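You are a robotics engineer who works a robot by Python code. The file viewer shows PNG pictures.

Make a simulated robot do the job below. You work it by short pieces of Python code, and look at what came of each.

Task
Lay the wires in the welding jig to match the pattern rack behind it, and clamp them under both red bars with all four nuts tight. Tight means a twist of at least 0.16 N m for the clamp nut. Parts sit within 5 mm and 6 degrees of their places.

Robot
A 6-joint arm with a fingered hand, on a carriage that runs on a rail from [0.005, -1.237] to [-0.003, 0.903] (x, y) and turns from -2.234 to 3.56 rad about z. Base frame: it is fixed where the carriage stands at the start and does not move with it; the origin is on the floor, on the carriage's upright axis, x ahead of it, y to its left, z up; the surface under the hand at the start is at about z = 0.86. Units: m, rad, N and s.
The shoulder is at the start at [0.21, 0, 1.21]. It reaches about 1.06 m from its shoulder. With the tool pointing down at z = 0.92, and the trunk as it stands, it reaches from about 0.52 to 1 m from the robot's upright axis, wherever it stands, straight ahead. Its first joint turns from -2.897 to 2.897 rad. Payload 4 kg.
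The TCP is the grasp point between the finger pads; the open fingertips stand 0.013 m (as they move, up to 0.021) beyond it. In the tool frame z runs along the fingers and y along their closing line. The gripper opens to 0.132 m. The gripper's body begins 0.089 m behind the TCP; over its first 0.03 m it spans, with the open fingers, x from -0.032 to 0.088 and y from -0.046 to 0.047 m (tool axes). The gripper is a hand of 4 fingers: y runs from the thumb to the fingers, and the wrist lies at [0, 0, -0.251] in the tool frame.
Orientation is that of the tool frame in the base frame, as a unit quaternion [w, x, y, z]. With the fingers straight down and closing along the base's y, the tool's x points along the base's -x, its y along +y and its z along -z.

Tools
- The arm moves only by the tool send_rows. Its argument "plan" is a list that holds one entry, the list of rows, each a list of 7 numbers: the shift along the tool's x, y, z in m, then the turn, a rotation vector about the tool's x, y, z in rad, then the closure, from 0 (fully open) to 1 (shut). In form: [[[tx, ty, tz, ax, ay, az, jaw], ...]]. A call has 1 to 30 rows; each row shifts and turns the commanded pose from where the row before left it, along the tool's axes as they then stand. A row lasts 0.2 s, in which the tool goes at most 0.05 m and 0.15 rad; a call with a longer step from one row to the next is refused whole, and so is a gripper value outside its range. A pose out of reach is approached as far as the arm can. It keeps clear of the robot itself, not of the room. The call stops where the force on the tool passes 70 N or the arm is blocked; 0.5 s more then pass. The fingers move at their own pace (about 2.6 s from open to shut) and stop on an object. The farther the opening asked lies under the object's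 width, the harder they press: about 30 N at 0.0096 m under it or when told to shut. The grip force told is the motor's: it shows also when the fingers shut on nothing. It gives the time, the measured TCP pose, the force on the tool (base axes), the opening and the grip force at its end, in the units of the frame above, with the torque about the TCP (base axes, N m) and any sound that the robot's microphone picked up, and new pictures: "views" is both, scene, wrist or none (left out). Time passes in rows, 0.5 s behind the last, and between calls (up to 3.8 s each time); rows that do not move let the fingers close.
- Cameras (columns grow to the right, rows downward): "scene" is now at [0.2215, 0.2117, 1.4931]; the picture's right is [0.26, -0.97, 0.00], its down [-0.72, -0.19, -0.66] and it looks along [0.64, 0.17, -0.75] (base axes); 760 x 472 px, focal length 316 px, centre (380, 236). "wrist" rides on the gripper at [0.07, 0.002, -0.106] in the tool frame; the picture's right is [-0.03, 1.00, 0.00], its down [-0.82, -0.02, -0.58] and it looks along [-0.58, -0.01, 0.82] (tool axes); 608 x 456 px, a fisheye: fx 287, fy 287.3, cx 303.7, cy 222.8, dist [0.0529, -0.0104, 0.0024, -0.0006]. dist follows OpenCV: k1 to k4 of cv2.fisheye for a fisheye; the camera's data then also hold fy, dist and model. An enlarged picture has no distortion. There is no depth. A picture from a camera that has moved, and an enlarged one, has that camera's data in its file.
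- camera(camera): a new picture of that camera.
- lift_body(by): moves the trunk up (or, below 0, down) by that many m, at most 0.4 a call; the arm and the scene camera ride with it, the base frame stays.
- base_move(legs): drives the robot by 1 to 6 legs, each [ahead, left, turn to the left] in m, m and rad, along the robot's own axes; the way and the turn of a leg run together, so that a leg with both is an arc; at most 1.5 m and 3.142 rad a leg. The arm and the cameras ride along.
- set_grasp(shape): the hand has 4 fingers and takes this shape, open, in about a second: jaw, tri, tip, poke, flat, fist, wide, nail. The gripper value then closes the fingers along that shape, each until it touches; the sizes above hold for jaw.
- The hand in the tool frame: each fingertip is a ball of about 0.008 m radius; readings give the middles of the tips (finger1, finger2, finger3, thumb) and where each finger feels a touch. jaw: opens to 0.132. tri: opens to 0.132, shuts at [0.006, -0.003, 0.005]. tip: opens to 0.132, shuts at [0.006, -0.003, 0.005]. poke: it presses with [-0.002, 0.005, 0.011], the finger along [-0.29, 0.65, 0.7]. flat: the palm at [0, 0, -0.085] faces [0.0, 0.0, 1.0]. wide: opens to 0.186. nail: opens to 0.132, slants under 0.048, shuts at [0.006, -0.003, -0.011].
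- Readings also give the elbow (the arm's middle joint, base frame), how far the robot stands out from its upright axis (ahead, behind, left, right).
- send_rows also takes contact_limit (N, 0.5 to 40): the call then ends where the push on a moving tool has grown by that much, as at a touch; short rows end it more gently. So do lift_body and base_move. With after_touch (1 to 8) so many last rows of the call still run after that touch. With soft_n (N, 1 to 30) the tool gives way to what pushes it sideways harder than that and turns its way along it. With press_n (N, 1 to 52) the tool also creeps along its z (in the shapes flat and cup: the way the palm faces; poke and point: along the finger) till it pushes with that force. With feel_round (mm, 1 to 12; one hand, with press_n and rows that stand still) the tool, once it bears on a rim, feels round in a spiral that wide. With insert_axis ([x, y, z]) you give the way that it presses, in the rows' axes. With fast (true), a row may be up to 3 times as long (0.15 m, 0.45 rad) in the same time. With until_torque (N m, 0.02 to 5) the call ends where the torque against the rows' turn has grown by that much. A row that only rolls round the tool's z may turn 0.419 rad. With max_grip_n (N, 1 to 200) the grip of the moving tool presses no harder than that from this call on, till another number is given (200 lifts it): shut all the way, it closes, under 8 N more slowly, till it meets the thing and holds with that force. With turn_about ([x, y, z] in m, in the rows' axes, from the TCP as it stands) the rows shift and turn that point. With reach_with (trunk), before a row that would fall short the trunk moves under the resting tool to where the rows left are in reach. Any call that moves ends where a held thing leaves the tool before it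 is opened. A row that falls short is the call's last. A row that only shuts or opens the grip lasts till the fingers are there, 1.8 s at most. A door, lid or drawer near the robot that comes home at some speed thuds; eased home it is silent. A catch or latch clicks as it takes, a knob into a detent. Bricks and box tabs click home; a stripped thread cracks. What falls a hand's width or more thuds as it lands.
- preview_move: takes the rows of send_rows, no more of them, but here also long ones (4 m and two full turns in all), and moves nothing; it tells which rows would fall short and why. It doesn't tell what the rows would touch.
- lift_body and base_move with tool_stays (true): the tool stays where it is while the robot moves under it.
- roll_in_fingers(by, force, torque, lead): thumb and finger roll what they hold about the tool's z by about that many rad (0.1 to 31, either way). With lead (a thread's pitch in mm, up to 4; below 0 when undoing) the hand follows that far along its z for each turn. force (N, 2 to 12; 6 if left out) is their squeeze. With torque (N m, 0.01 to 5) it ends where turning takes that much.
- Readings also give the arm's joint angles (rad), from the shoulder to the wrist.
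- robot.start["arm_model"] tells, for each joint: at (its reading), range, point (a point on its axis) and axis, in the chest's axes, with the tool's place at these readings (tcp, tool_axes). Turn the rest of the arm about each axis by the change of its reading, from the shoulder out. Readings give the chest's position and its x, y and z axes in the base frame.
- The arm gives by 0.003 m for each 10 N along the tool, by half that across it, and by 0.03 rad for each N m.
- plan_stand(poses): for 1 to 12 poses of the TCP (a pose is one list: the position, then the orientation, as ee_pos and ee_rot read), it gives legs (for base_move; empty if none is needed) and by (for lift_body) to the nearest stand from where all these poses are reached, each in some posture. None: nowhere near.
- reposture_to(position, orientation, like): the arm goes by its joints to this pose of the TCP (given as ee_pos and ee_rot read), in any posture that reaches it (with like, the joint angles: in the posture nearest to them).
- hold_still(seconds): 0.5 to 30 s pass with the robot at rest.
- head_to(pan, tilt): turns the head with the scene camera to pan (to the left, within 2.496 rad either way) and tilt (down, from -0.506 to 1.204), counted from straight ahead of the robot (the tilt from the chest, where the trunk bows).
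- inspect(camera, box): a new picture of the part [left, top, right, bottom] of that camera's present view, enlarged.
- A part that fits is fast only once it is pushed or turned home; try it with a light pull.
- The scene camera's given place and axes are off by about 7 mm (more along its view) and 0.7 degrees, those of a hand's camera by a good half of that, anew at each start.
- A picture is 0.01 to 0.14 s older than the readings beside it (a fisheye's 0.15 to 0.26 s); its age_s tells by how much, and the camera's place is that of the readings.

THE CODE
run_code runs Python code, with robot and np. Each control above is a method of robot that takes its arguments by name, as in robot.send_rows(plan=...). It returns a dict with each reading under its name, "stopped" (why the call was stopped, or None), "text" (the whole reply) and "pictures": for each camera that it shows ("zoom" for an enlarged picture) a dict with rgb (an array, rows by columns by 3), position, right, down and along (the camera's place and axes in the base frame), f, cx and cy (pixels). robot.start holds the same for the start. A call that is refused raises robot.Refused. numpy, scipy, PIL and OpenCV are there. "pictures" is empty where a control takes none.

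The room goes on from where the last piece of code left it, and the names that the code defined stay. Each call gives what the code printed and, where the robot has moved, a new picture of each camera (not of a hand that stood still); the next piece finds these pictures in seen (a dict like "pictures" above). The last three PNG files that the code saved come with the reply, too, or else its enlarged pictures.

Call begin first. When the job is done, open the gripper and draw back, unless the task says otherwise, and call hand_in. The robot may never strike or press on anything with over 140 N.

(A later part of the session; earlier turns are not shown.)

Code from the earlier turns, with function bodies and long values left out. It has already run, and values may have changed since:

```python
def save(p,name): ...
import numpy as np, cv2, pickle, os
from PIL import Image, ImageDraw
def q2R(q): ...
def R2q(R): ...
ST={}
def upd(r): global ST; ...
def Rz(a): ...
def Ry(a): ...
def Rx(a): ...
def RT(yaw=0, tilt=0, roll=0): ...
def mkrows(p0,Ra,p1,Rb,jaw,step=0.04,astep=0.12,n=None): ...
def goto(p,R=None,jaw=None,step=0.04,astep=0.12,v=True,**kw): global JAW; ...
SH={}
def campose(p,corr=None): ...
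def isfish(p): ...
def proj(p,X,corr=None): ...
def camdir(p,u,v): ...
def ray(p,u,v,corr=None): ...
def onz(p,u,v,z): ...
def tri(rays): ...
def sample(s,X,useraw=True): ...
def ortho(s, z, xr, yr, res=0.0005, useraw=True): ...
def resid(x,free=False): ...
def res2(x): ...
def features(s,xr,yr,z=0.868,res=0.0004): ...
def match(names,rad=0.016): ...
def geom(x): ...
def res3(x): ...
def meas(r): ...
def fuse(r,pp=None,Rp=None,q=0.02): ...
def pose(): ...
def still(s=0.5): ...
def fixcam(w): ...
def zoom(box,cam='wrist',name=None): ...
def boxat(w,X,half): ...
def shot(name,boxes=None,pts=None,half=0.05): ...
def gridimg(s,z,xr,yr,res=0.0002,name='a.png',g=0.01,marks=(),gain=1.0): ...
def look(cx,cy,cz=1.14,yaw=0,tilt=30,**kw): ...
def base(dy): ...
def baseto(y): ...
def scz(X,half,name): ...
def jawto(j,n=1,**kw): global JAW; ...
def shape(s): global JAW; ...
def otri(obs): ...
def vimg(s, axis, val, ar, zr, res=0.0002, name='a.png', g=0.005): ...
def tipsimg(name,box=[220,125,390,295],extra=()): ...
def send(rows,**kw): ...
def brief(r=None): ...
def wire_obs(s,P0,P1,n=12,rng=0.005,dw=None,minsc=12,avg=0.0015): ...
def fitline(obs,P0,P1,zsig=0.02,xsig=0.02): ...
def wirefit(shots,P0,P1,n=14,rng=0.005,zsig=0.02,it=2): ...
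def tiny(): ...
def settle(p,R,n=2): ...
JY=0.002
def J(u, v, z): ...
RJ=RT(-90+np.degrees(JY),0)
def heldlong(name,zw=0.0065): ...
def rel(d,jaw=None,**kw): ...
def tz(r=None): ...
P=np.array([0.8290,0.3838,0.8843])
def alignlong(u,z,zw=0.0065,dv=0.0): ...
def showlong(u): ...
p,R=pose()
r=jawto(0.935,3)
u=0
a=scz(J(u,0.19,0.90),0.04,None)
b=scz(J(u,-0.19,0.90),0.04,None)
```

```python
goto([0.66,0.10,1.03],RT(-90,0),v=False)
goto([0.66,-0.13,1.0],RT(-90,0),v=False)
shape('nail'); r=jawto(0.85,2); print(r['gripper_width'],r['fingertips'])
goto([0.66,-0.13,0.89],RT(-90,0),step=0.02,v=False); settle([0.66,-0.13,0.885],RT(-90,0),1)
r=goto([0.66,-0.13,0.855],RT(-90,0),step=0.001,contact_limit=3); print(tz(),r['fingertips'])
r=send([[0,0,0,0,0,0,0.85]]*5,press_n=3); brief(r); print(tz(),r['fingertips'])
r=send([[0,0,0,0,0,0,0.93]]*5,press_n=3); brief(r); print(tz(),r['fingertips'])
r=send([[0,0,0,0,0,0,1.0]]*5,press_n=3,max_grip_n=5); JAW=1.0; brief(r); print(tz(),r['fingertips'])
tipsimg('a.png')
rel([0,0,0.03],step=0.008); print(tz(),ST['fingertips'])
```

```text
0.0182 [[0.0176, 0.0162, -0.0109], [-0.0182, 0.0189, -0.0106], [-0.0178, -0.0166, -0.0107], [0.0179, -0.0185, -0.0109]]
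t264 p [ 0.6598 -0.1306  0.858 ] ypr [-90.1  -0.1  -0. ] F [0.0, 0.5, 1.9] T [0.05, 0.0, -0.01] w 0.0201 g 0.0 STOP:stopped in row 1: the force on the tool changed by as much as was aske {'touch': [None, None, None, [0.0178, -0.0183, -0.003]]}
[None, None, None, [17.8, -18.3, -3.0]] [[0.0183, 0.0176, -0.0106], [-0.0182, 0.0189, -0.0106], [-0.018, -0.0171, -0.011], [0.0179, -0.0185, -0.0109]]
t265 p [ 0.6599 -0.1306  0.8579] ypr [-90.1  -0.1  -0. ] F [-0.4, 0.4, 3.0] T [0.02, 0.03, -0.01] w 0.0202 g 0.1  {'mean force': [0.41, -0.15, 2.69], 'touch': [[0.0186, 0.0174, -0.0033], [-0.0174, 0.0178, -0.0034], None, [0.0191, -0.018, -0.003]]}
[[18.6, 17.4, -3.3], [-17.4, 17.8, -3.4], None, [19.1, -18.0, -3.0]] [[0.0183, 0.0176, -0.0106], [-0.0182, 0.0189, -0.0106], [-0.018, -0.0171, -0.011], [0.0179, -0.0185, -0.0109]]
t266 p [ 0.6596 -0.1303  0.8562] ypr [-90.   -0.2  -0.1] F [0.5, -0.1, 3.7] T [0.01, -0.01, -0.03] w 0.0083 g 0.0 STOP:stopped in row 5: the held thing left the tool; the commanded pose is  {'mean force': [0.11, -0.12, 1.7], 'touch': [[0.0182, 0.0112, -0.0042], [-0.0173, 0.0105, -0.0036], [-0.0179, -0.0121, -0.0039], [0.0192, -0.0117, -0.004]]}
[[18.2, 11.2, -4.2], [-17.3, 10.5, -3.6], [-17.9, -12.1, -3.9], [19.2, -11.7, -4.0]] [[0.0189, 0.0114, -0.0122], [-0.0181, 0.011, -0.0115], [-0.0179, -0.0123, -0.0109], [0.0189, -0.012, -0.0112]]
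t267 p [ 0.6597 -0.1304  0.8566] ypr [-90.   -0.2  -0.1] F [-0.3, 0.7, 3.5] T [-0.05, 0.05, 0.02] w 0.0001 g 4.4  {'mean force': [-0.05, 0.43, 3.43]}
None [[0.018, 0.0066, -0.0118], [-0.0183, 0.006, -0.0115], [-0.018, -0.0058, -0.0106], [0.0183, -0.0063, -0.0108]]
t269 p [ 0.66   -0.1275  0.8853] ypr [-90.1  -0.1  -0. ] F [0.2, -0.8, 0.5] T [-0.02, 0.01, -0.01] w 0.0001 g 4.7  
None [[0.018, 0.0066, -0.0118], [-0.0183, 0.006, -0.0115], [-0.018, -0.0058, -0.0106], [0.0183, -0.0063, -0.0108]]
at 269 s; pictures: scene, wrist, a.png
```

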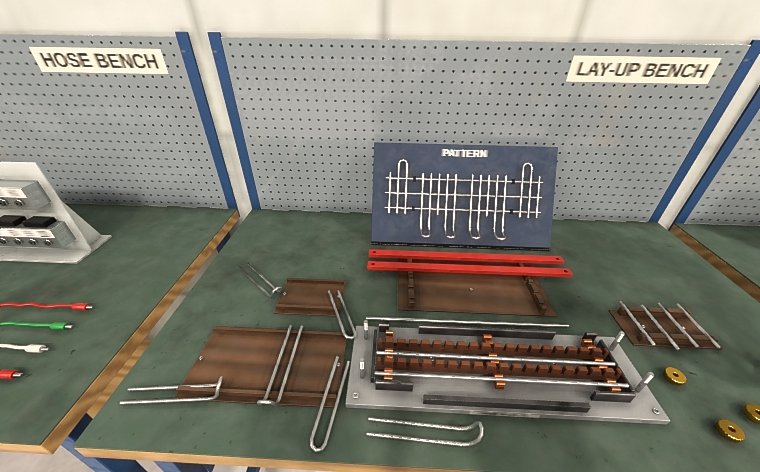

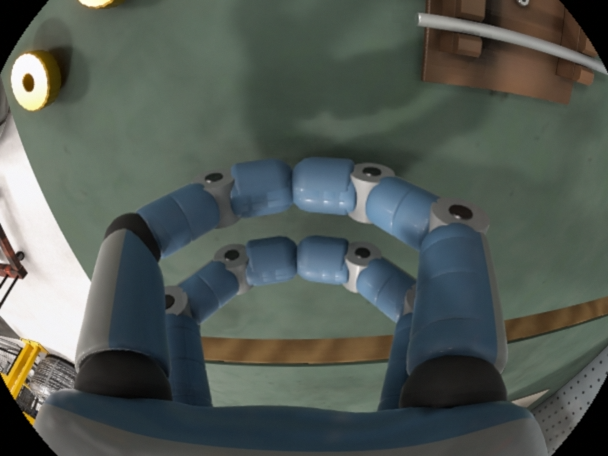

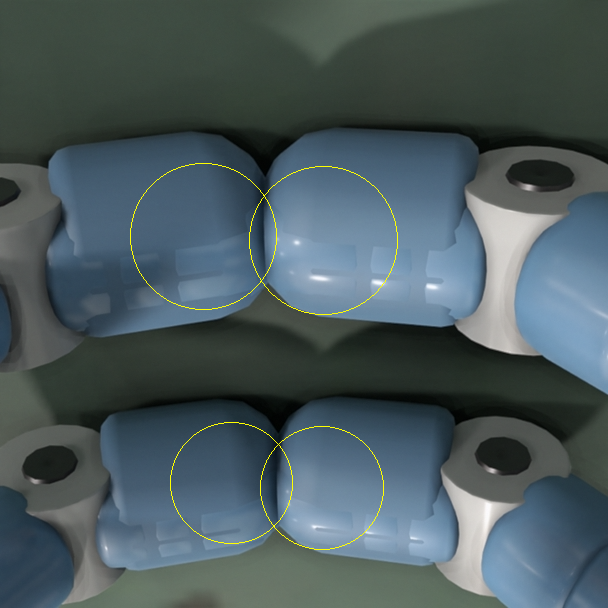

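```python
goto([0.66,-0.1,1.02],RT(-90,0),jaw=0.0,v=False)
goto([0.70,0.385,1.05],RT(0,0),v=False)
baseto(0.85)
def Ufit(shots,E,ang,L0=0.01,L1=0.13,z=(0.8635,0.8635),zsig=0.02,n=14,rng=0.005):
    # E: middle of the two leg ends (x,y); ang: direction from the bend to the ends
    t=np.array([np.cos(np.radians(ang)),np.sin(np.radians(ang)),0]); nn=np.array([-t[1],t[0],0]); out=[]
    for sgn,zz in zip((1,-1),z):
        zz=np.broadcast_to(zz,2)
        P0=np.array([E[0],E[1],zz[0]])+sgn*0.011*nn-t*L0; P1=np.array([E[0],E[1],zz[1]])+sgn*0.011*nn-t*L1
        A,B,e,m=wirefit(shots,P0,P1,n=n,rng=rng,zsig=zsig); out.append((A,B)); print('leg',A,B,e,m)
    A=(out[0][0]+out[1][0])/2;B=(out[0][1]+out[1][1])/2;t=(A-B)/np.linalg.norm(A-B)
    y=((out[0][0]+out[0][1])-(out[1][0]+out[1][1]))/2; y-=t*(y@t); w=np.linalg.norm(y); y/=w
    print('yaw %.1f pitch(ends up) %.1f roll(left up) %.1f spacing %.1f'%(np.degrees(np.arctan2(t[1],t[0])),np.degrees(np.arcsin(t[2])),np.degrees(np.arcsin(y[2])),w*1000))
    return A+t*L0,t,y
R=RT(48.9,0); G=np.array([0.9023,0.9480,0])-0.095*np.array([0.6575,0.7534,0])
goto(G+[0,0,0.97],R); still(); print(ST['joint angles'])
shot('H4',pts=[G+[a*0.66,a*0.75,0.8635] for a in(-0.03,0.05)],half=0.055)
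E,t,y=Ufit(['H4','h4','h4b'],(0.9023,0.948),48.9); print(E)
E,t,y=Ufit(['H4'],(0.9023,0.948),48.9,zsig=0.0002); print(E)
gridimg(SH['H4'],0.8635,(0.76,0.94),(0.79,0.98),res=0.0003,name='a.png',marks=[E])
```

```text
t276 p [0.6959 0.8536 1.0527] ypr [ 0.5  0.1 -0. ] F [0.5, -0.1, 0.2] T [0.01, -0.01, 0.0] w 0.132 g 0.1  
[-0.0026, 0.8471, 0.004]
t278 p [0.8393 0.8762 0.9704] ypr [48.9  0.1 -0. ] F [0.1, -0.3, -0.1] T [0.02, 0.04, -0.02] w 0.132 g 0.0  
[-0.044, 0.529, 0.0, 1.749, -0.003, 0.866, -2.374]
leg [0.888  0.9472 0.8606] [0.8096 0.8564 0.8604] 0.22 42
leg [0.9047 0.9327 0.8606] [0.8262 0.8419 0.8604] 0.3 42
yaw 49.2 pitch(ends up) 0.1 roll(left up) -0.0 spacing 22.1
[0.9029 0.9475 0.8606]
leg [0.8882 0.9471 0.8635] [0.8098 0.8562 0.8635] 0.0 14
leg [0.9047 0.9327 0.8635] [0.8263 0.8418 0.8635] 0.0 14
yaw 49.2 pitch(ends up) -0.0 roll(left up) -0.0 spacing 21.9
[0.903  0.9474 0.8635]
at 279 s; pictures: scene, wrist, a.png
```

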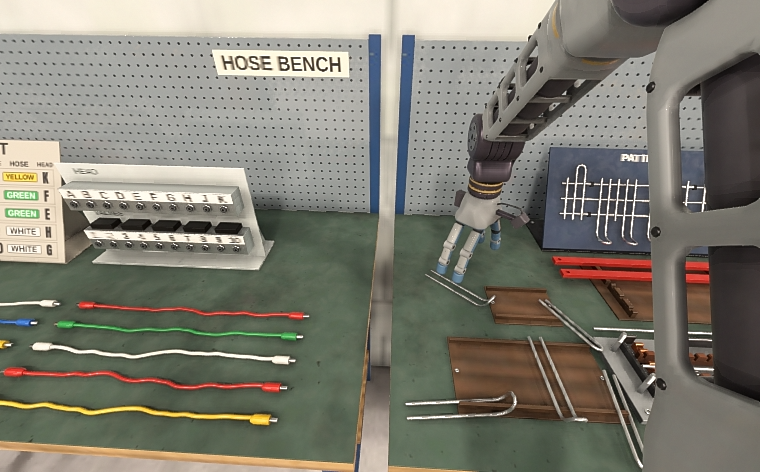

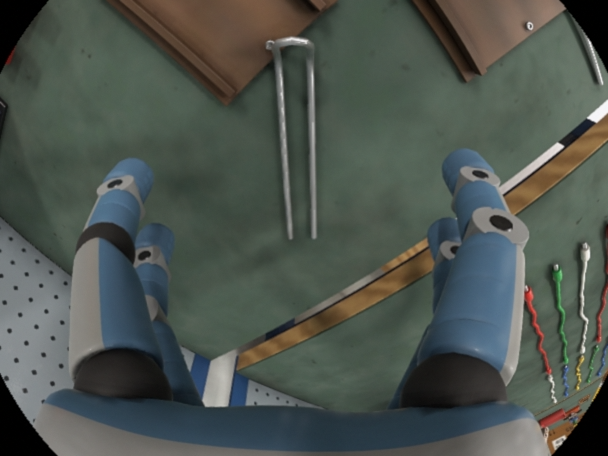

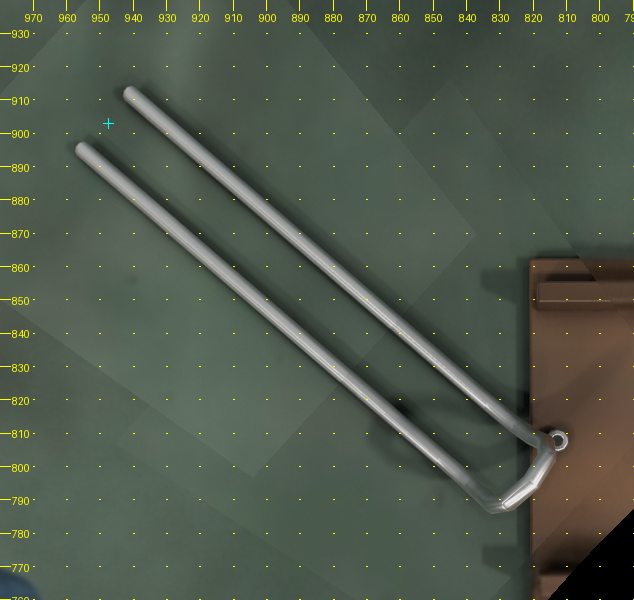

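```python
R=RT(49.2,0); G=np.array([0.9035,0.948,0])-0.094*np.array([np.cos(np.radians(49.2)),np.sin(np.radians(49.2)),0])
jawto(0.71,2); print(ST['gripper_width'])
goto(G+[0,0,0.885],R,step=0.02,v=False); settle(G+[0,0,0.88],R,1)
r=goto(G+[0,0,0.855],R,step=0.002,contact_limit=3); print(tz())
r=send([[0,0,0,0,0,0,0.71]]*3,press_n=3); brief(r)
JAW=1.0; r=send([[0,0,0,0,0,0,1.0]]*5,press_n=3,max_grip_n=5); brief(r); print(r['fingertips'])
tipsimg('a.png',box=[200,110,410,320])
r=rel([0,0,0.012],step=0.006); print(r['fingertips'])
r=still(2); brief(r)
tipsimg('b.png',box=[200,110,410,320])
```

```text
0.0395
t288 p [0.8416 0.8764 0.8569] ypr [49.  -0.1  0.1] F [-0.3, -0.1, 0.9] T [0.01, 0.03, -0.01] w 0.0395 g 0.0 STOP:stopped in row 13: the force on the tool changed by as much as was ask {'touch': [[0.0203, 0.023, -0.0032], None, None, None]}
[[20.3, 23.0, -3.2], None, None, None]
t288 p [0.8422 0.8757 0.8566] ypr [49.  -0.2  0.1] F [-0.7, 0.1, 2.6] T [0.0, 0.04, 0.01] w 0.0394 g 0.0  {'mean force': [-0.34, 0.33, 2.69], 'touch': [[0.019, 0.0224, -0.0034], None, None, [0.018, -0.0263, -0.0035]]}
t290 p [0.8419 0.8756 0.8573] ypr [49.  -0.2 -0. ] F [-1.7, 1.2, 6.0] T [-0.02, -0.01, -0.07] w 0.0219 g 5.3  {'mean force': [-0.19, -0.13, 3.37], 'touch': [[0.0182, 0.0123, -0.0069], [-0.0182, 0.0119, -0.0067], [-0.0179, -0.0144, -0.0076], [0.0175, -0.0138, -0.007]]}
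[[0.018, 0.0175, -0.0107], [-0.0179, 0.0183, -0.0121], [-0.0174, -0.0189, -0.0108], [0.0176, -0.019, -0.0111]]
t291 p [0.842  0.8759 0.8681] ypr [49.  -0.2 -0. ] F [-0.4, 0.0, -1.0] T [0.0, -0.02, 0.0] w 0.0208 g 5.1  {'touch': [[0.016, 0.0127, -0.006], [-0.0201, 0.0116, -0.0046], [-0.0189, -0.0145, -0.0051], [0.018, -0.0137, -0.0045]]}
[[0.0176, 0.0169, -0.0111], [-0.018, 0.0172, -0.0105], [-0.0174, -0.0189, -0.0108], [0.0176, -0.019, -0.0111]]
t293 p [0.842  0.8759 0.8681] ypr [49.  -0.2 -0. ] F [-0.1, 0.6, -0.9] T [0.03, 0.01, 0.0] w 0.0208 g 5.0  {'mean force': [-0.03, 0.16, -0.44], 'touch': [[0.016, 0.0111, -0.0051], [-0.0199, 0.0115, -0.0055], [-0.0186, -0.0136, -0.0053], [0.018, -0.0144, -0.0047]]}
at 293 s; pictures: scene, wrist, a.png, b.png
```

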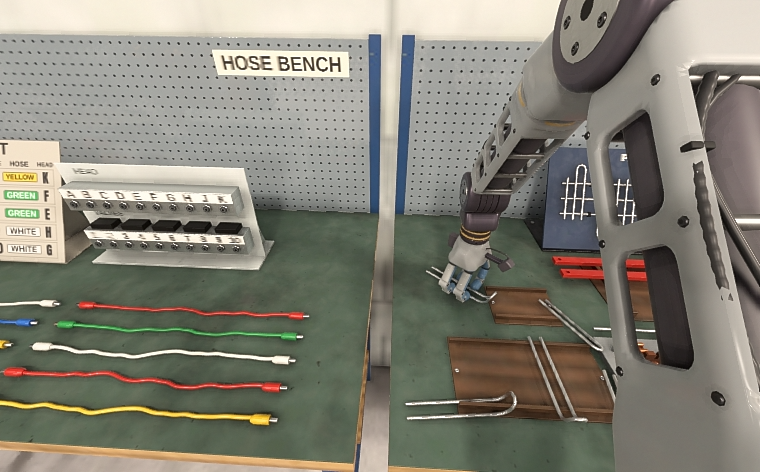

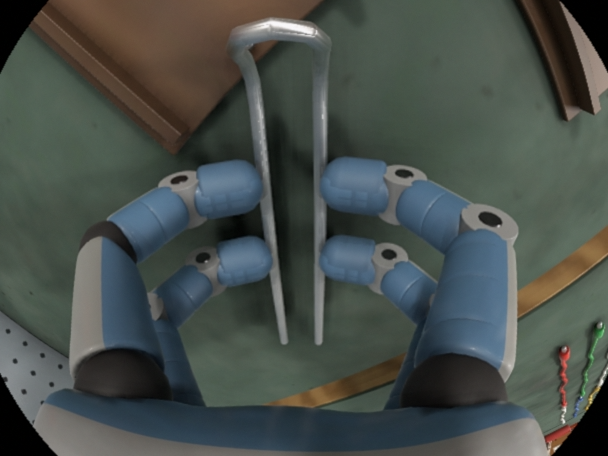

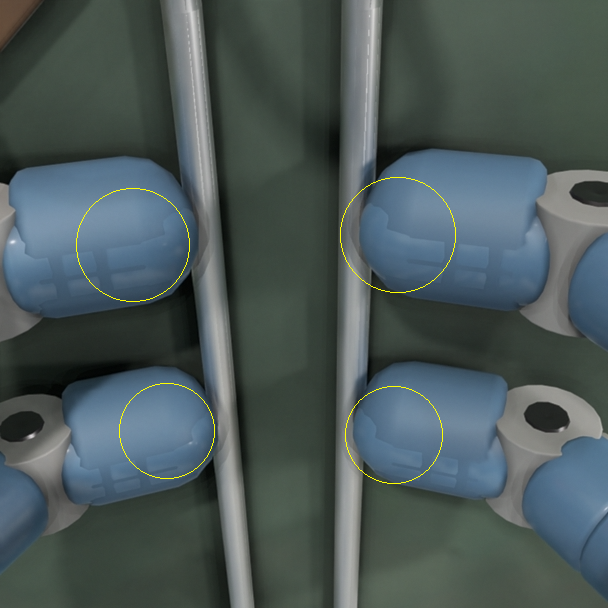

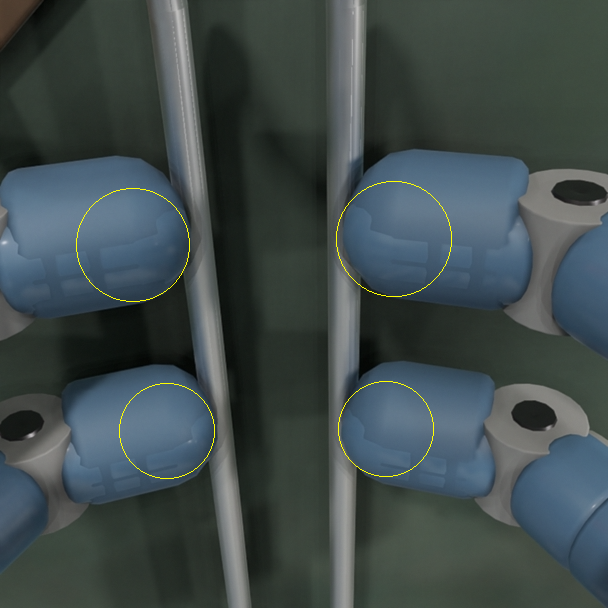

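```python
for i in range(3): r=still(5); print(r['gripper_width'],r['grasp_force'],r['mean force'],tz())
p,R=pose()
r=goto(p*[1,1,0]+[0,0,0.855],R,step=0.002,contact_limit=2.5)
jawto(0.71,2); rel([0,0,0.03],step=0.01,v=False); rel([0,0,0.12],v=False)
goto([0.74,0.80,1.03],RT(0,0),v=False)
baseto(0.385)
goto([0.755,0.44,1.02],RT(-90,15),jaw=0.3); still()
shot('t1',pts=[[0.753,y,0.8635] for y in(0.21,0.32,0.44,0.56)],half=0.06)
print(wirefit(['t1'],[0.7553,0.21,0.8632],[0.7503,0.58,0.8632],n=25,zsig=0.0002))
gridimg(SH['t1'],0.8647,(0.70,0.80),(0.19,0.60),res=0.0003,name='a.png')
```

```text
0.0213 4.7 [0.08, -0.01, -0.57] [[16.2, 11.7, -4.3], [-19.6, 12.3, -5.3], [-17.7, -14.3, -4.3], [18.0, -13.6, -5.1]]
0.0213 5.2 [0.07, -0.03, -0.57] [[17.2, 11.9, -4.6], [-20.6, 12.9, -5.0], [-18.2, -14.7, -4.6], [17.2, -14.1, -5.1]]
0.0213 4.8 [0.08, 0.01, -0.47] [[17.2, 12.4, -4.4], [-20.7, 11.8, -4.8], [-17.7, -13.5, -4.9], [18.2, -13.9, -5.2]]
t310 p [0.8416 0.8753 0.8584] ypr [49.1 -0.2  0.1] F [0.4, 0.6, -0.4] T [0.02, -0.01, -0.04] w 0.0212 g 5.4 STOP:stopped in row 7: the force on the tool changed by as much as was aske {'touch': [[0.0172, 0.0128, -0.005], [-0.0202, 0.0124, -0.0048], [-0.0189, -0.0145, -0.0053], [0.0185, -0.0131, -0.0051]]}
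t318 p [0.7413 0.3446 1.0286] ypr [ 0.3 -0.1  0.2] F [-0.4, -0.1, 0.4] T [-0.01, -0.04, -0.02] w 0.0371 g 0.1  
[-0.0038, 0.3958, 0.002]
t322 p [0.7546 0.44   1.0201] ypr [-90.1  14.9   0. ] F [-1.0, -0.1, 0.5] T [0.0, -0.02, -0.01] w 0.0901 g 0.0  
(array([0.7559, 0.21  , 0.8632]), array([0.752 , 0.58  , 0.8632]), 0.01, 25)
at 323 s; pictures: scene, wrist, a.png
```

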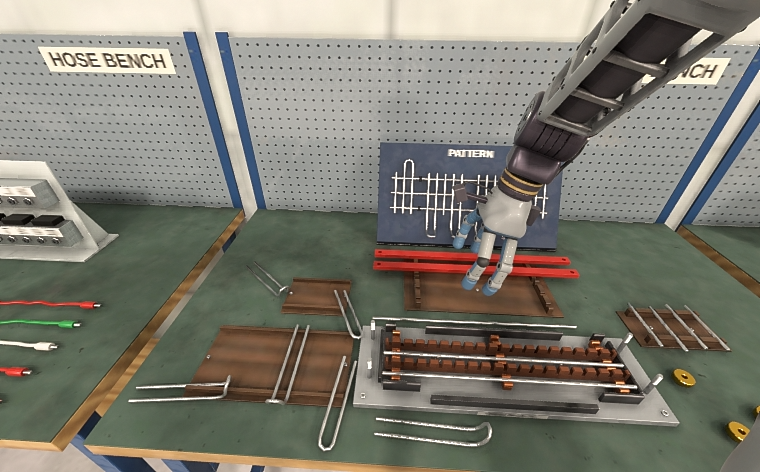

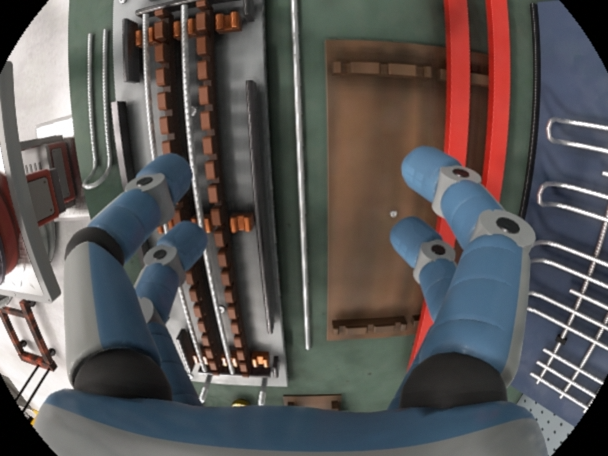

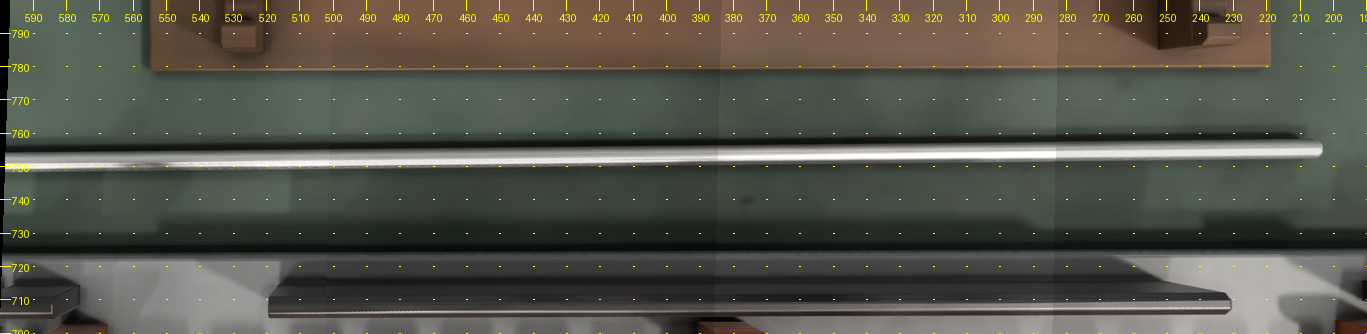

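```python
R=RT(-89.4,0)
goto([0.761,0.413,0.93],R,jaw=1.0,v=False); jawto(1.0,3,max_grip_n=3); print(ST['fingertips'])
goto([0.761,0.413,0.895],R,step=0.01,v=False); settle([0.761,0.413,0.89],R,1)
r=goto([0.761,0.413,0.858],R,step=0.002,contact_limit=2.5); print(tz())
tipsimg('a.png',box=[200,110,410,320])
```

```text
[[0.0179, 0.0159, -0.011], [-0.0178, 0.0179, -0.0109], [-0.0182, -0.0184, -0.0104], [0.0175, -0.0227, -0.0114]]
t331 p [0.7619 0.4122 0.8666] ypr [-89.4  -0.3  -0.1] F [0.6, 0.5, 1.0] T [0.02, 0.04, 0.0] w 0.0 g 2.9 STOP:stopped in row 14: the force on the tool changed by as much as was ask {'touch': [None, None, None, [0.0189, -0.0473, -0.0246]]}
[None, None, None, [18.9, -47.3, -24.6]]
at 331 s; pictures: scene, wrist, a.png
```

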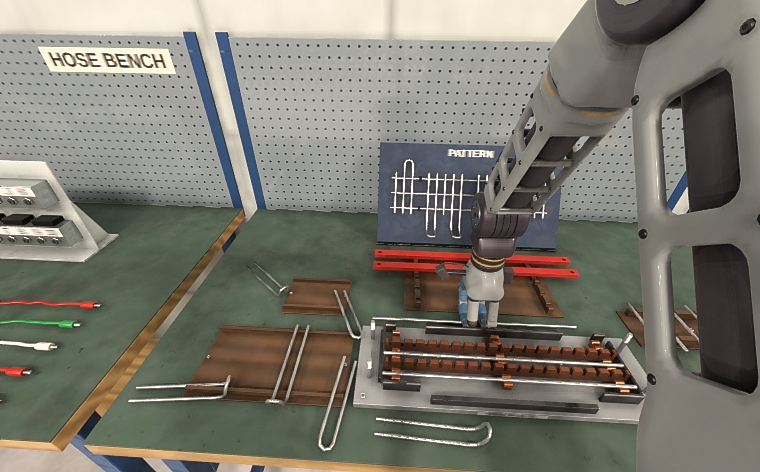

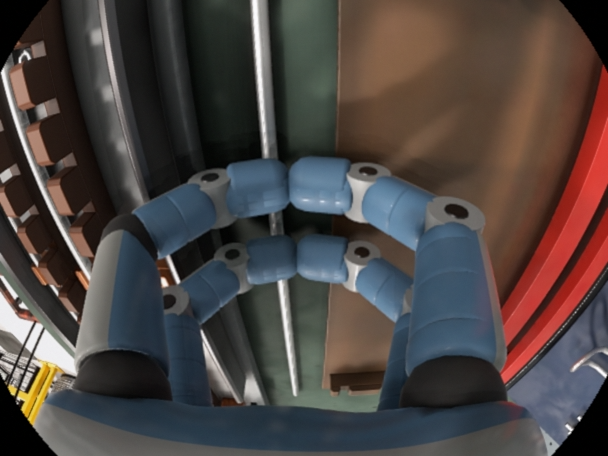

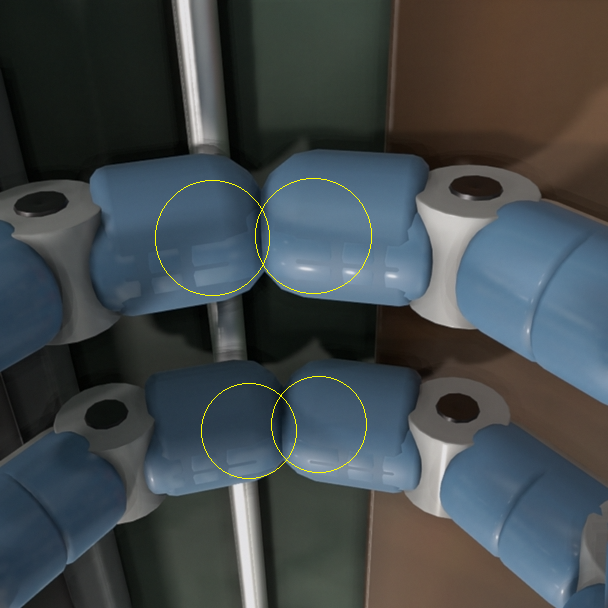

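```python
goto([0.7660,0.413,0.869],R,step=0.002,v=False)
r=goto([0.7660,0.413,0.858],R,step=0.001,contact_limit=2.5); print(tz())
tipsimg('a.png',box=[200,110,410,320])
```

```text
t335 p [0.7666 0.414  0.8617] ypr [-89.4   0.2  -0.2] F [0.0, -0.2, 1.2] T [-0.02, 0.0, 0.0] w 0.0 g 2.9 STOP:stopped in row 11: the force on the tool changed by as much as was ask 
None
at 335 s; pictures: scene, wrist, a.png
```

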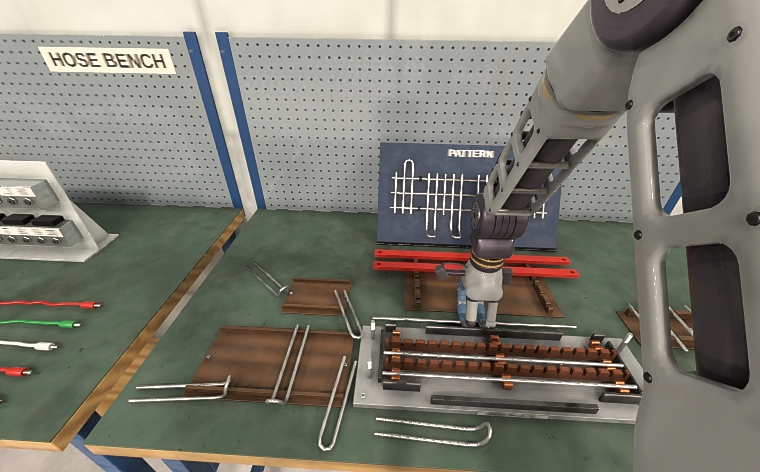

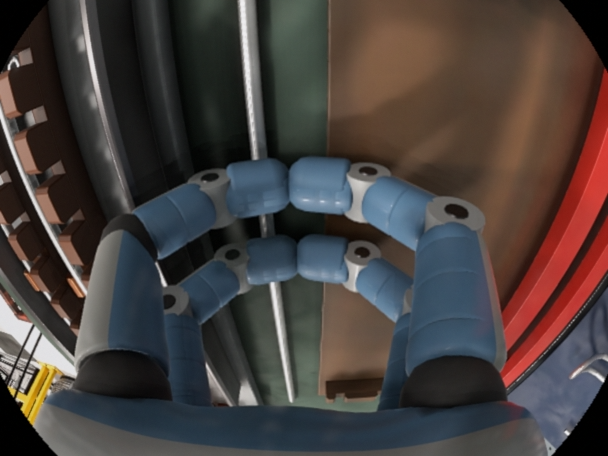

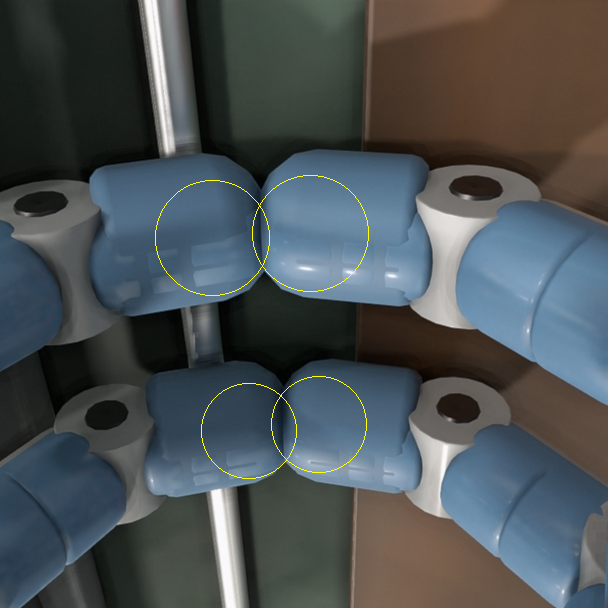

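```python
rows=[[0,0.002,0,0,0,0,1.0]]*8
r=send(rows,press_n=2); brief(r)
tipsimg('a.png',box=[200,110,410,320])
p,R=pose()
goto(p+[0.004,0,0.01],R,step=0.004)
goto([0.765,0.44,1.02],RT(-90,15),jaw=0.3,v=False); still(2)
shot('t1',pts=[[0.76,y,0.8635] for y in(0.21,0.32,0.44,0.56)],half=0.06)
gridimg(SH['t1'],0.8647,(0.70,0.80),(0.19,0.60),res=0.0003,name='b.png')
```

```text
t337 p [0.7813 0.4143 0.8618] ypr [-89.5   0.   -0.3] F [-3.3, 0.0, 2.0] T [-0.04, -0.02, -0.07] w 0.0 g 3.4  
t338 p [0.7857 0.4145 0.8709] ypr [-89.4   0.1  -0.2] F [-0.1, 0.7, -0.7] T [0.02, 0.0, -0.02] w 0.0 g 3.1
at 341 s; pictures: scene, wrist, a.png, b.png
```

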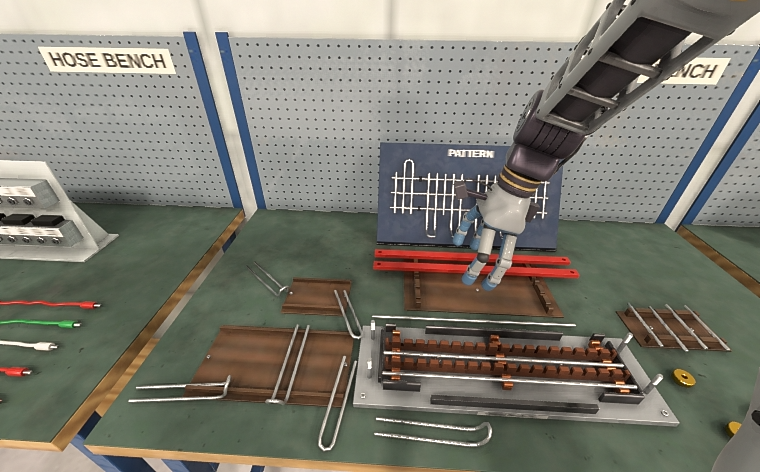

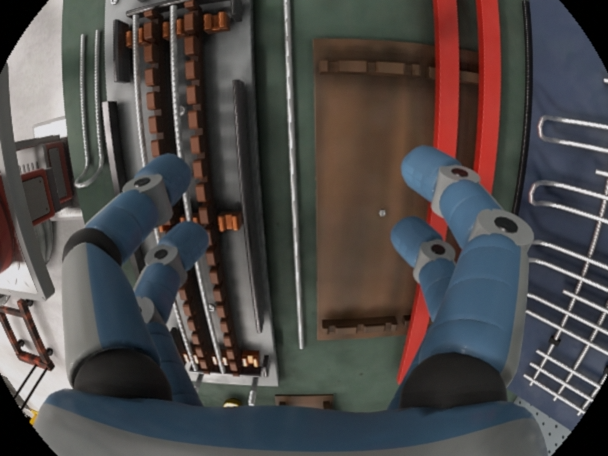

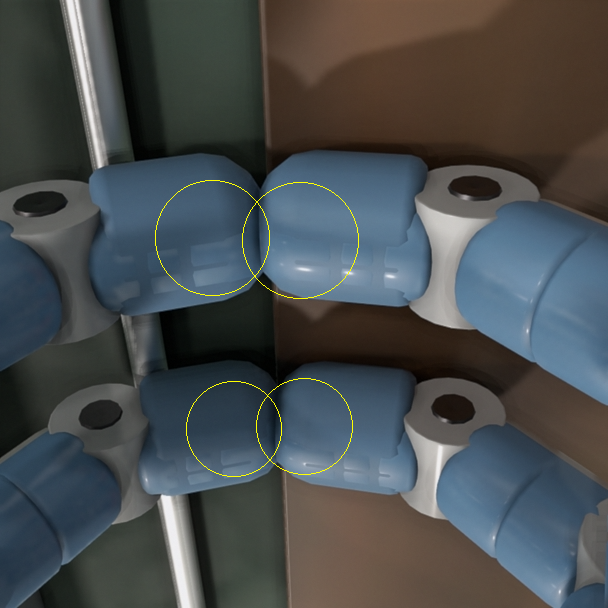

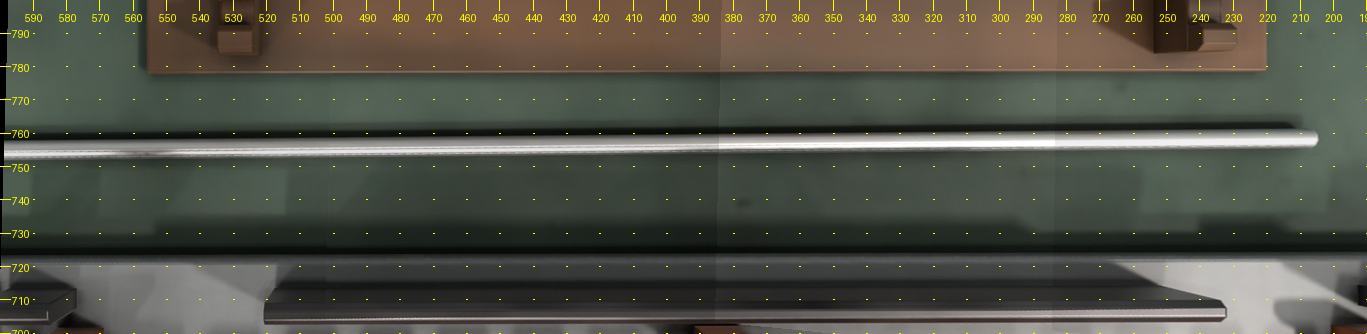

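```python
def wirex(x0):
    p,R=pose(); shot('tw',pts=[[x0,p[1]+0.055,0.8632],[x0,p[1]-0.08,0.8632]],half=0.04)
    A,B,e,m=wirefit(['tw'],[x0+0.001,p[1]-0.12,0.8632],[x0-0.001,p[1]+0.08,0.8632],n=30,zsig=0.0002,rng=0.008); print(A,B,e,m); return (A[0]*0.4+B[0]*0.6)
def stroke(xw,roll0,roll1,L=0.022,off=0.0075):
    R=Ry(np.radians(-roll0))@RT(-89.4,0); x=xw+off
    goto([x,0.413,0.88],R,step=0.02,v=False)
    r=goto([x,0.413,0.856],R,step=0.0015,contact_limit=2.5,v=False); print(tz())
    n=int(L/0.002); p,R=pose(); rows=mkrows(p,R,p+[L,0,0],Ry(np.radians(-roll1))@RT(-89.4,0),1.0,n=n)
    r=send(rows,press_n=2); brief(r)
    p,R=pose(); goto(p+[0.002,0,0.02],R,step=0.005,v=False)
    return wirex(xw+0.008)
goto([0.767,0.413,0.93],RT(-89.4,0),jaw=1.0,v=False); jawto(1.0,3,max_grip_n=6); still(2)
xw=stroke(0.759,0,6)
xw=stroke(xw,5,8)
print(xw); tiny()
```

```text
t351 p [0.767  0.412  0.8626] ypr [-89.5   0.1   0.1] F [0.3, -0.1, 1.7] T [-0.01, 0.03, 0.01] w 0.0001 g 6.1 STOP:stopped in row 14: the force on the tool changed by as much as was ask 
None
t353 p [0.7884 0.4135 0.8618] ypr [-89.6   0.    6. ] F [-0.1, 0.8, 3.4] T [-0.08, 0.08, -0.01] w 0.0001 g 6.5  
[0.7658 0.2932 0.8632] [0.7638 0.4932 0.8632] 0.02 19
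t358 p [0.7736 0.4128 0.8636] ypr [-89.1  -0.    5. ] F [-0.3, -0.2, 1.4] T [-0.03, 0.01, 0.02] w 0.0001 g 5.8 STOP:stopped in row 13: the force on the tool changed by as much as was ask 
None
t361 p [0.795  0.4124 0.8624] ypr [-89.5  -0.2   7.6] F [-1.9, -0.1, 3.0] T [-0.06, 0.04, 0.0] w 0.0001 g 5.9  
[0.7754 0.2927 0.8632] [0.7737 0.4927 0.8632] 0.07 18
0.7744007388666756
at 362 s; pictures: scene, wrist, t.png
```

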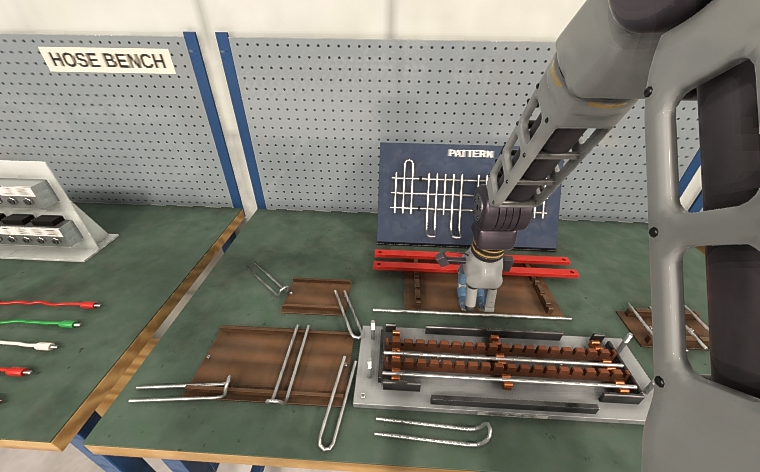

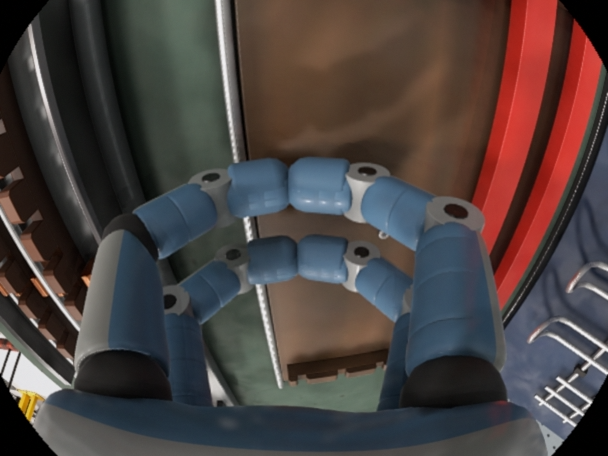

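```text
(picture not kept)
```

```python
R=RT(-89.5,0); G=np.array([0.7728,0.593,0])
rel([0,0,0.05],v=False); goto(G+[0,0,0.93],R,jaw=0.875,v=False); jawto(0.875,2); print(ST['gripper_width'])
goto(G+[0,0,0.895],R,step=0.01,v=False,contact_limit=4); settle(G+[0,0,0.892],R,1)
shot('te',pts=[[0.7728,0.61,0.8632],[0.7728,0.54,0.8632]],half=0.04)
A,B,e,m=wirefit(['te'],[0.7735,0.49,0.8632],[0.7725,0.615,0.8632],n=30,zsig=0.0002,rng=0.006); print(A,B,e,m)
gridimg(SH['te'],0.8632,(0.72,0.82),(0.50,0.68),res=0.0003,name='a.png')
```

```text
0.0159
[0.7734 0.49   0.8632] [0.7723 0.615  0.8632] 0.0 30
at 368 s; pictures: scene, wrist, a.png
```

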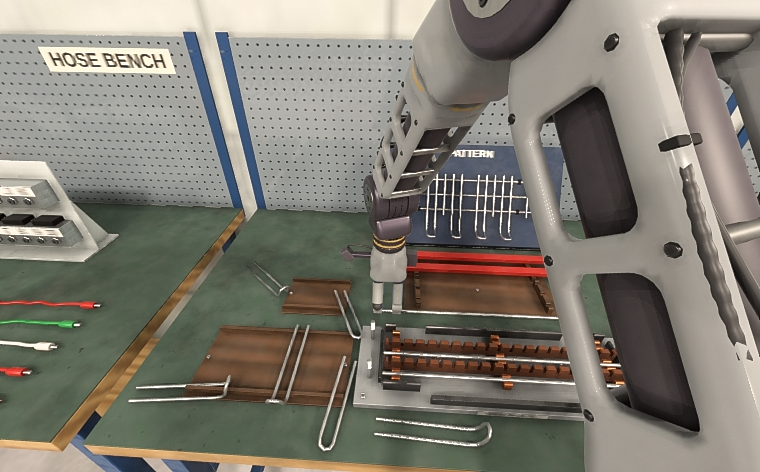

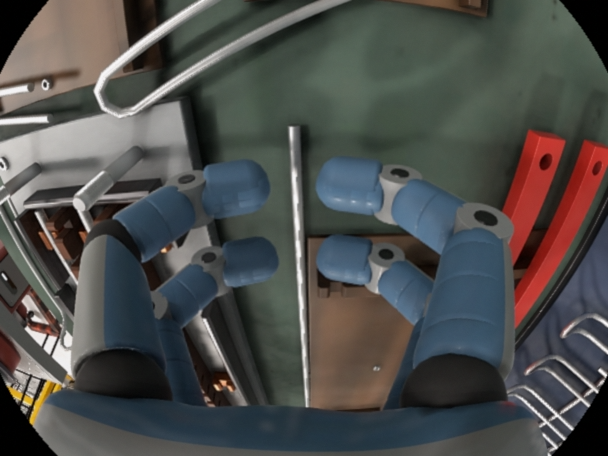

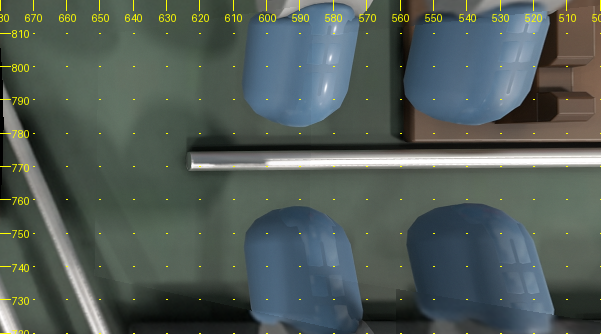

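```python
def nailpick(G,R,j,zs=0.853,grip=5,press=3):
    global JAW
    r=goto([G[0],G[1],zs],R,step=0.002,contact_limit=2.5,v=False); print('touch',tz())
    r=send([[0,0,0,0,0,0,j]]*3,press_n=press); brief(r)
    JAW=1.0; r=send([[0,0,0,0,0,0,1.0]]*5,press_n=press,max_grip_n=grip); brief(r)
    return r
r=nailpick(G,R,0.875)
p0,Ra=pose(); FE=np.array([0.7758,0.205,0.8632])
def pivot(pitch,yaw):
    Q=Rz(np.radians(yaw))@Rx(np.radians(pitch)); return FE+Q@(p0-FE),Q@Ra
r=goto(*pivot(2,0),step=0.003); 
```

```text
t372 p [0.7726 0.5924 0.8576] ypr [-89.4  -0.2  -0.1] F [0.4, 0.3, 0.5] T [-0.01, 0.05, -0.03] w 0.0163 g 0.0 STOP:stopped in row 20: the force on the tool changed by as much as was ask {'touch': [None, None, [-0.0184, -0.0582, -0.0343], None]}
touch [None, None, [-18.4, -58.2, -34.3], None]
t373 p [0.7733 0.5919 0.8567] ypr [-89.4  -0.2  -0.1] F [0.7, 0.6, 2.7] T [-0.02, 0.1, 0.02] w 0.0164 g 0.0  {'mean force': [0.88, -0.05, 2.07], 'touch': [[0.0179, 0.0155, -0.0025], None, [-0.0177, -0.0583, -0.0354], None]}
t375 p [0.7719 0.592  0.8565] ypr [-89.5  -0.3  -0. ] F [-0.3, 0.8, 2.0] T [-0.02, 0.0, -0.04] w 0.0025 g 5.2  {'mean force': [0.13, -0.03, 3.04], 'touch': [[0.0182, 0.0015, -0.0062], [-0.019, 0.0022, -0.0073], [-0.0188, -0.0034, -0.0075], [0.0187, -0.0022, -0.0076]]}
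t376 p [0.7716 0.5921 0.8697] ypr [-89.6   1.7  -0.1] F [-0.3, -0.2, -0.2] T [0.0, -0.01, 0.0] w 0.0017 g 5.6  {'touch': [[0.0174, 0.0012, -0.0066], [-0.0191, 0.0015, -0.0046], [-0.0179, -0.0028, -0.0076], [0.0201, -0.0034, -0.0063]]}
at 376 s; pictures: scene, wrist
```

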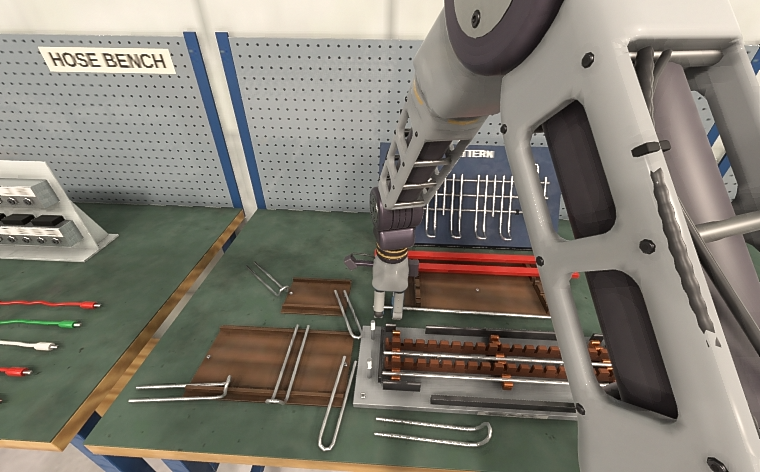

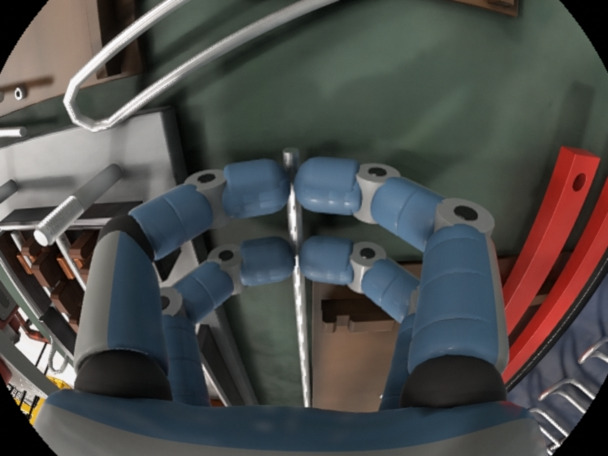

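```python
r=goto(*pivot(4.4,0),step=0.003,v=False)
if not r['stopped']: r=goto(*pivot(4.4,-3.85),step=0.003)
p,R=pose()
shot('te',pts=[[0.795,0.53,0.885],[0.785,0.42,0.875]],half=0.035)
A,B,e,m=wirefit(['te'],p+R@np.array([-0.04,0,-0.006]),p+R@np.array([-0.19,0,-0.006]),n=30,zsig=0.0002,rng=0.005); print(A,B,e,m)
gridimg(SH['te'],0.881,(0.76,0.85),(0.40,0.58),res=0.00025,name='a.png')
```

```text
t380 p [0.7981 0.5906 0.8862] ypr [-93.3   4.1   0.1] F [1.2, 0.2, -0.5] T [-0.01, -0.03, -0.14] w 0.0013 g 4.8  {'touch': [[0.0192, 0.0018, -0.0058], [-0.0174, 0.0013, -0.0053], [-0.0178, -0.0033, -0.006], [0.0178, -0.003, -0.0061]]}
[0.7956 0.5504 0.8893] [0.7859 0.4011 0.8785] 0.09 30
at 380 s; pictures: scene, wrist, a.png
```

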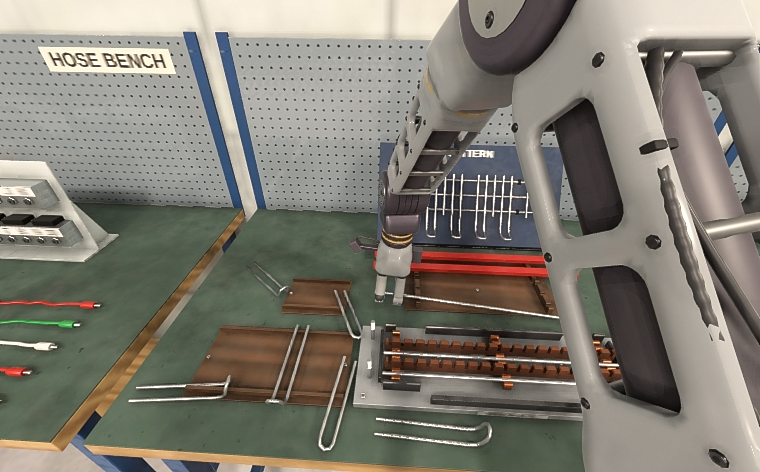

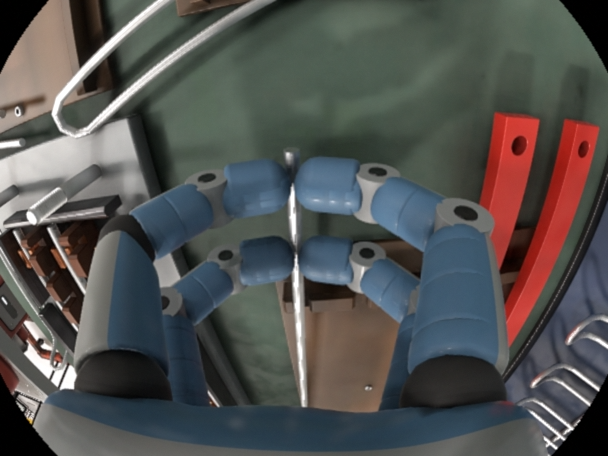

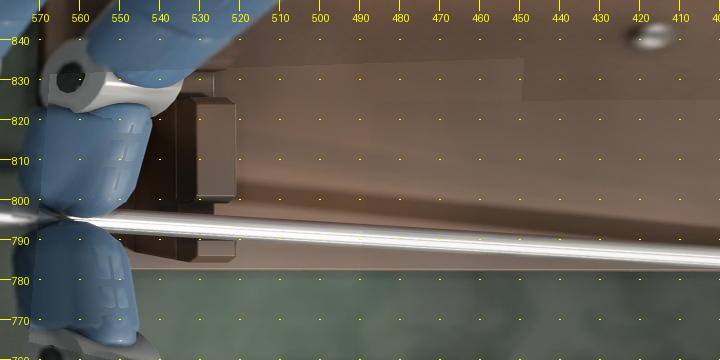

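```python
r=goto(*pivot(2.85,-3.95),step=0.0015,contact_limit=3)
jawto(0.88,2); rel([0,0,0.025],step=0.006,v=False); rel([0,0,0.08],v=False)
goto([0.83,0.45,1.02],RT(-90,15),jaw=0.3,v=False); still(1)
shot('t2',pts=[[0.785,y,0.872] for y in(0.21,0.32,0.44,0.56)],half=0.06)
goto([0.72,0.45,1.02],RT(-90,15),v=False); still(1)
shot('t3',pts=[[0.785,y,0.872] for y in(0.21,0.32,0.44,0.56)],half=0.06)
A,B,e,m=wirefit(['t2','t3'],[0.7755,0.24,0.865],[0.798,0.58,0.8805],n=30); print(A,B,e,m)
goto([0.795,0.555,1.02],RT(-90,20),v=False); still(1)
shot('t4',pts=[[0.80,0.62,0.882],[0.795,0.53,0.88]],half=0.04)
gridimg(SH['t4'],0.8825,(0.77,0.83),(0.50,0.65),res=0.0002,name='a.png')
gridimg(SH['t3'],0.8632,(0.74,0.80),(0.18,0.33),res=0.0002,name='b.png')
```

```text
t382 p [0.7987 0.5917 0.8759] ypr [-93.5   2.7  -0.2] F [0.5, 0.3, 2.5] T [-0.03, -0.01, 0.02] w 0.0016 g 4.6 STOP:stopped in row 7: the force on the tool changed by as much as was aske {'touch': [[0.0202, 0.0017, -0.0051], [-0.0177, 0.0022, -0.0058], [-0.0168, -0.0029, -0.0058], [0.0199, -0.0029, -0.0057]]}
[0.7798 0.2396 0.8669] [0.7975 0.58   0.8808] 0.05 60
at 393 s; pictures: scene, wrist, a.png, b.png
```

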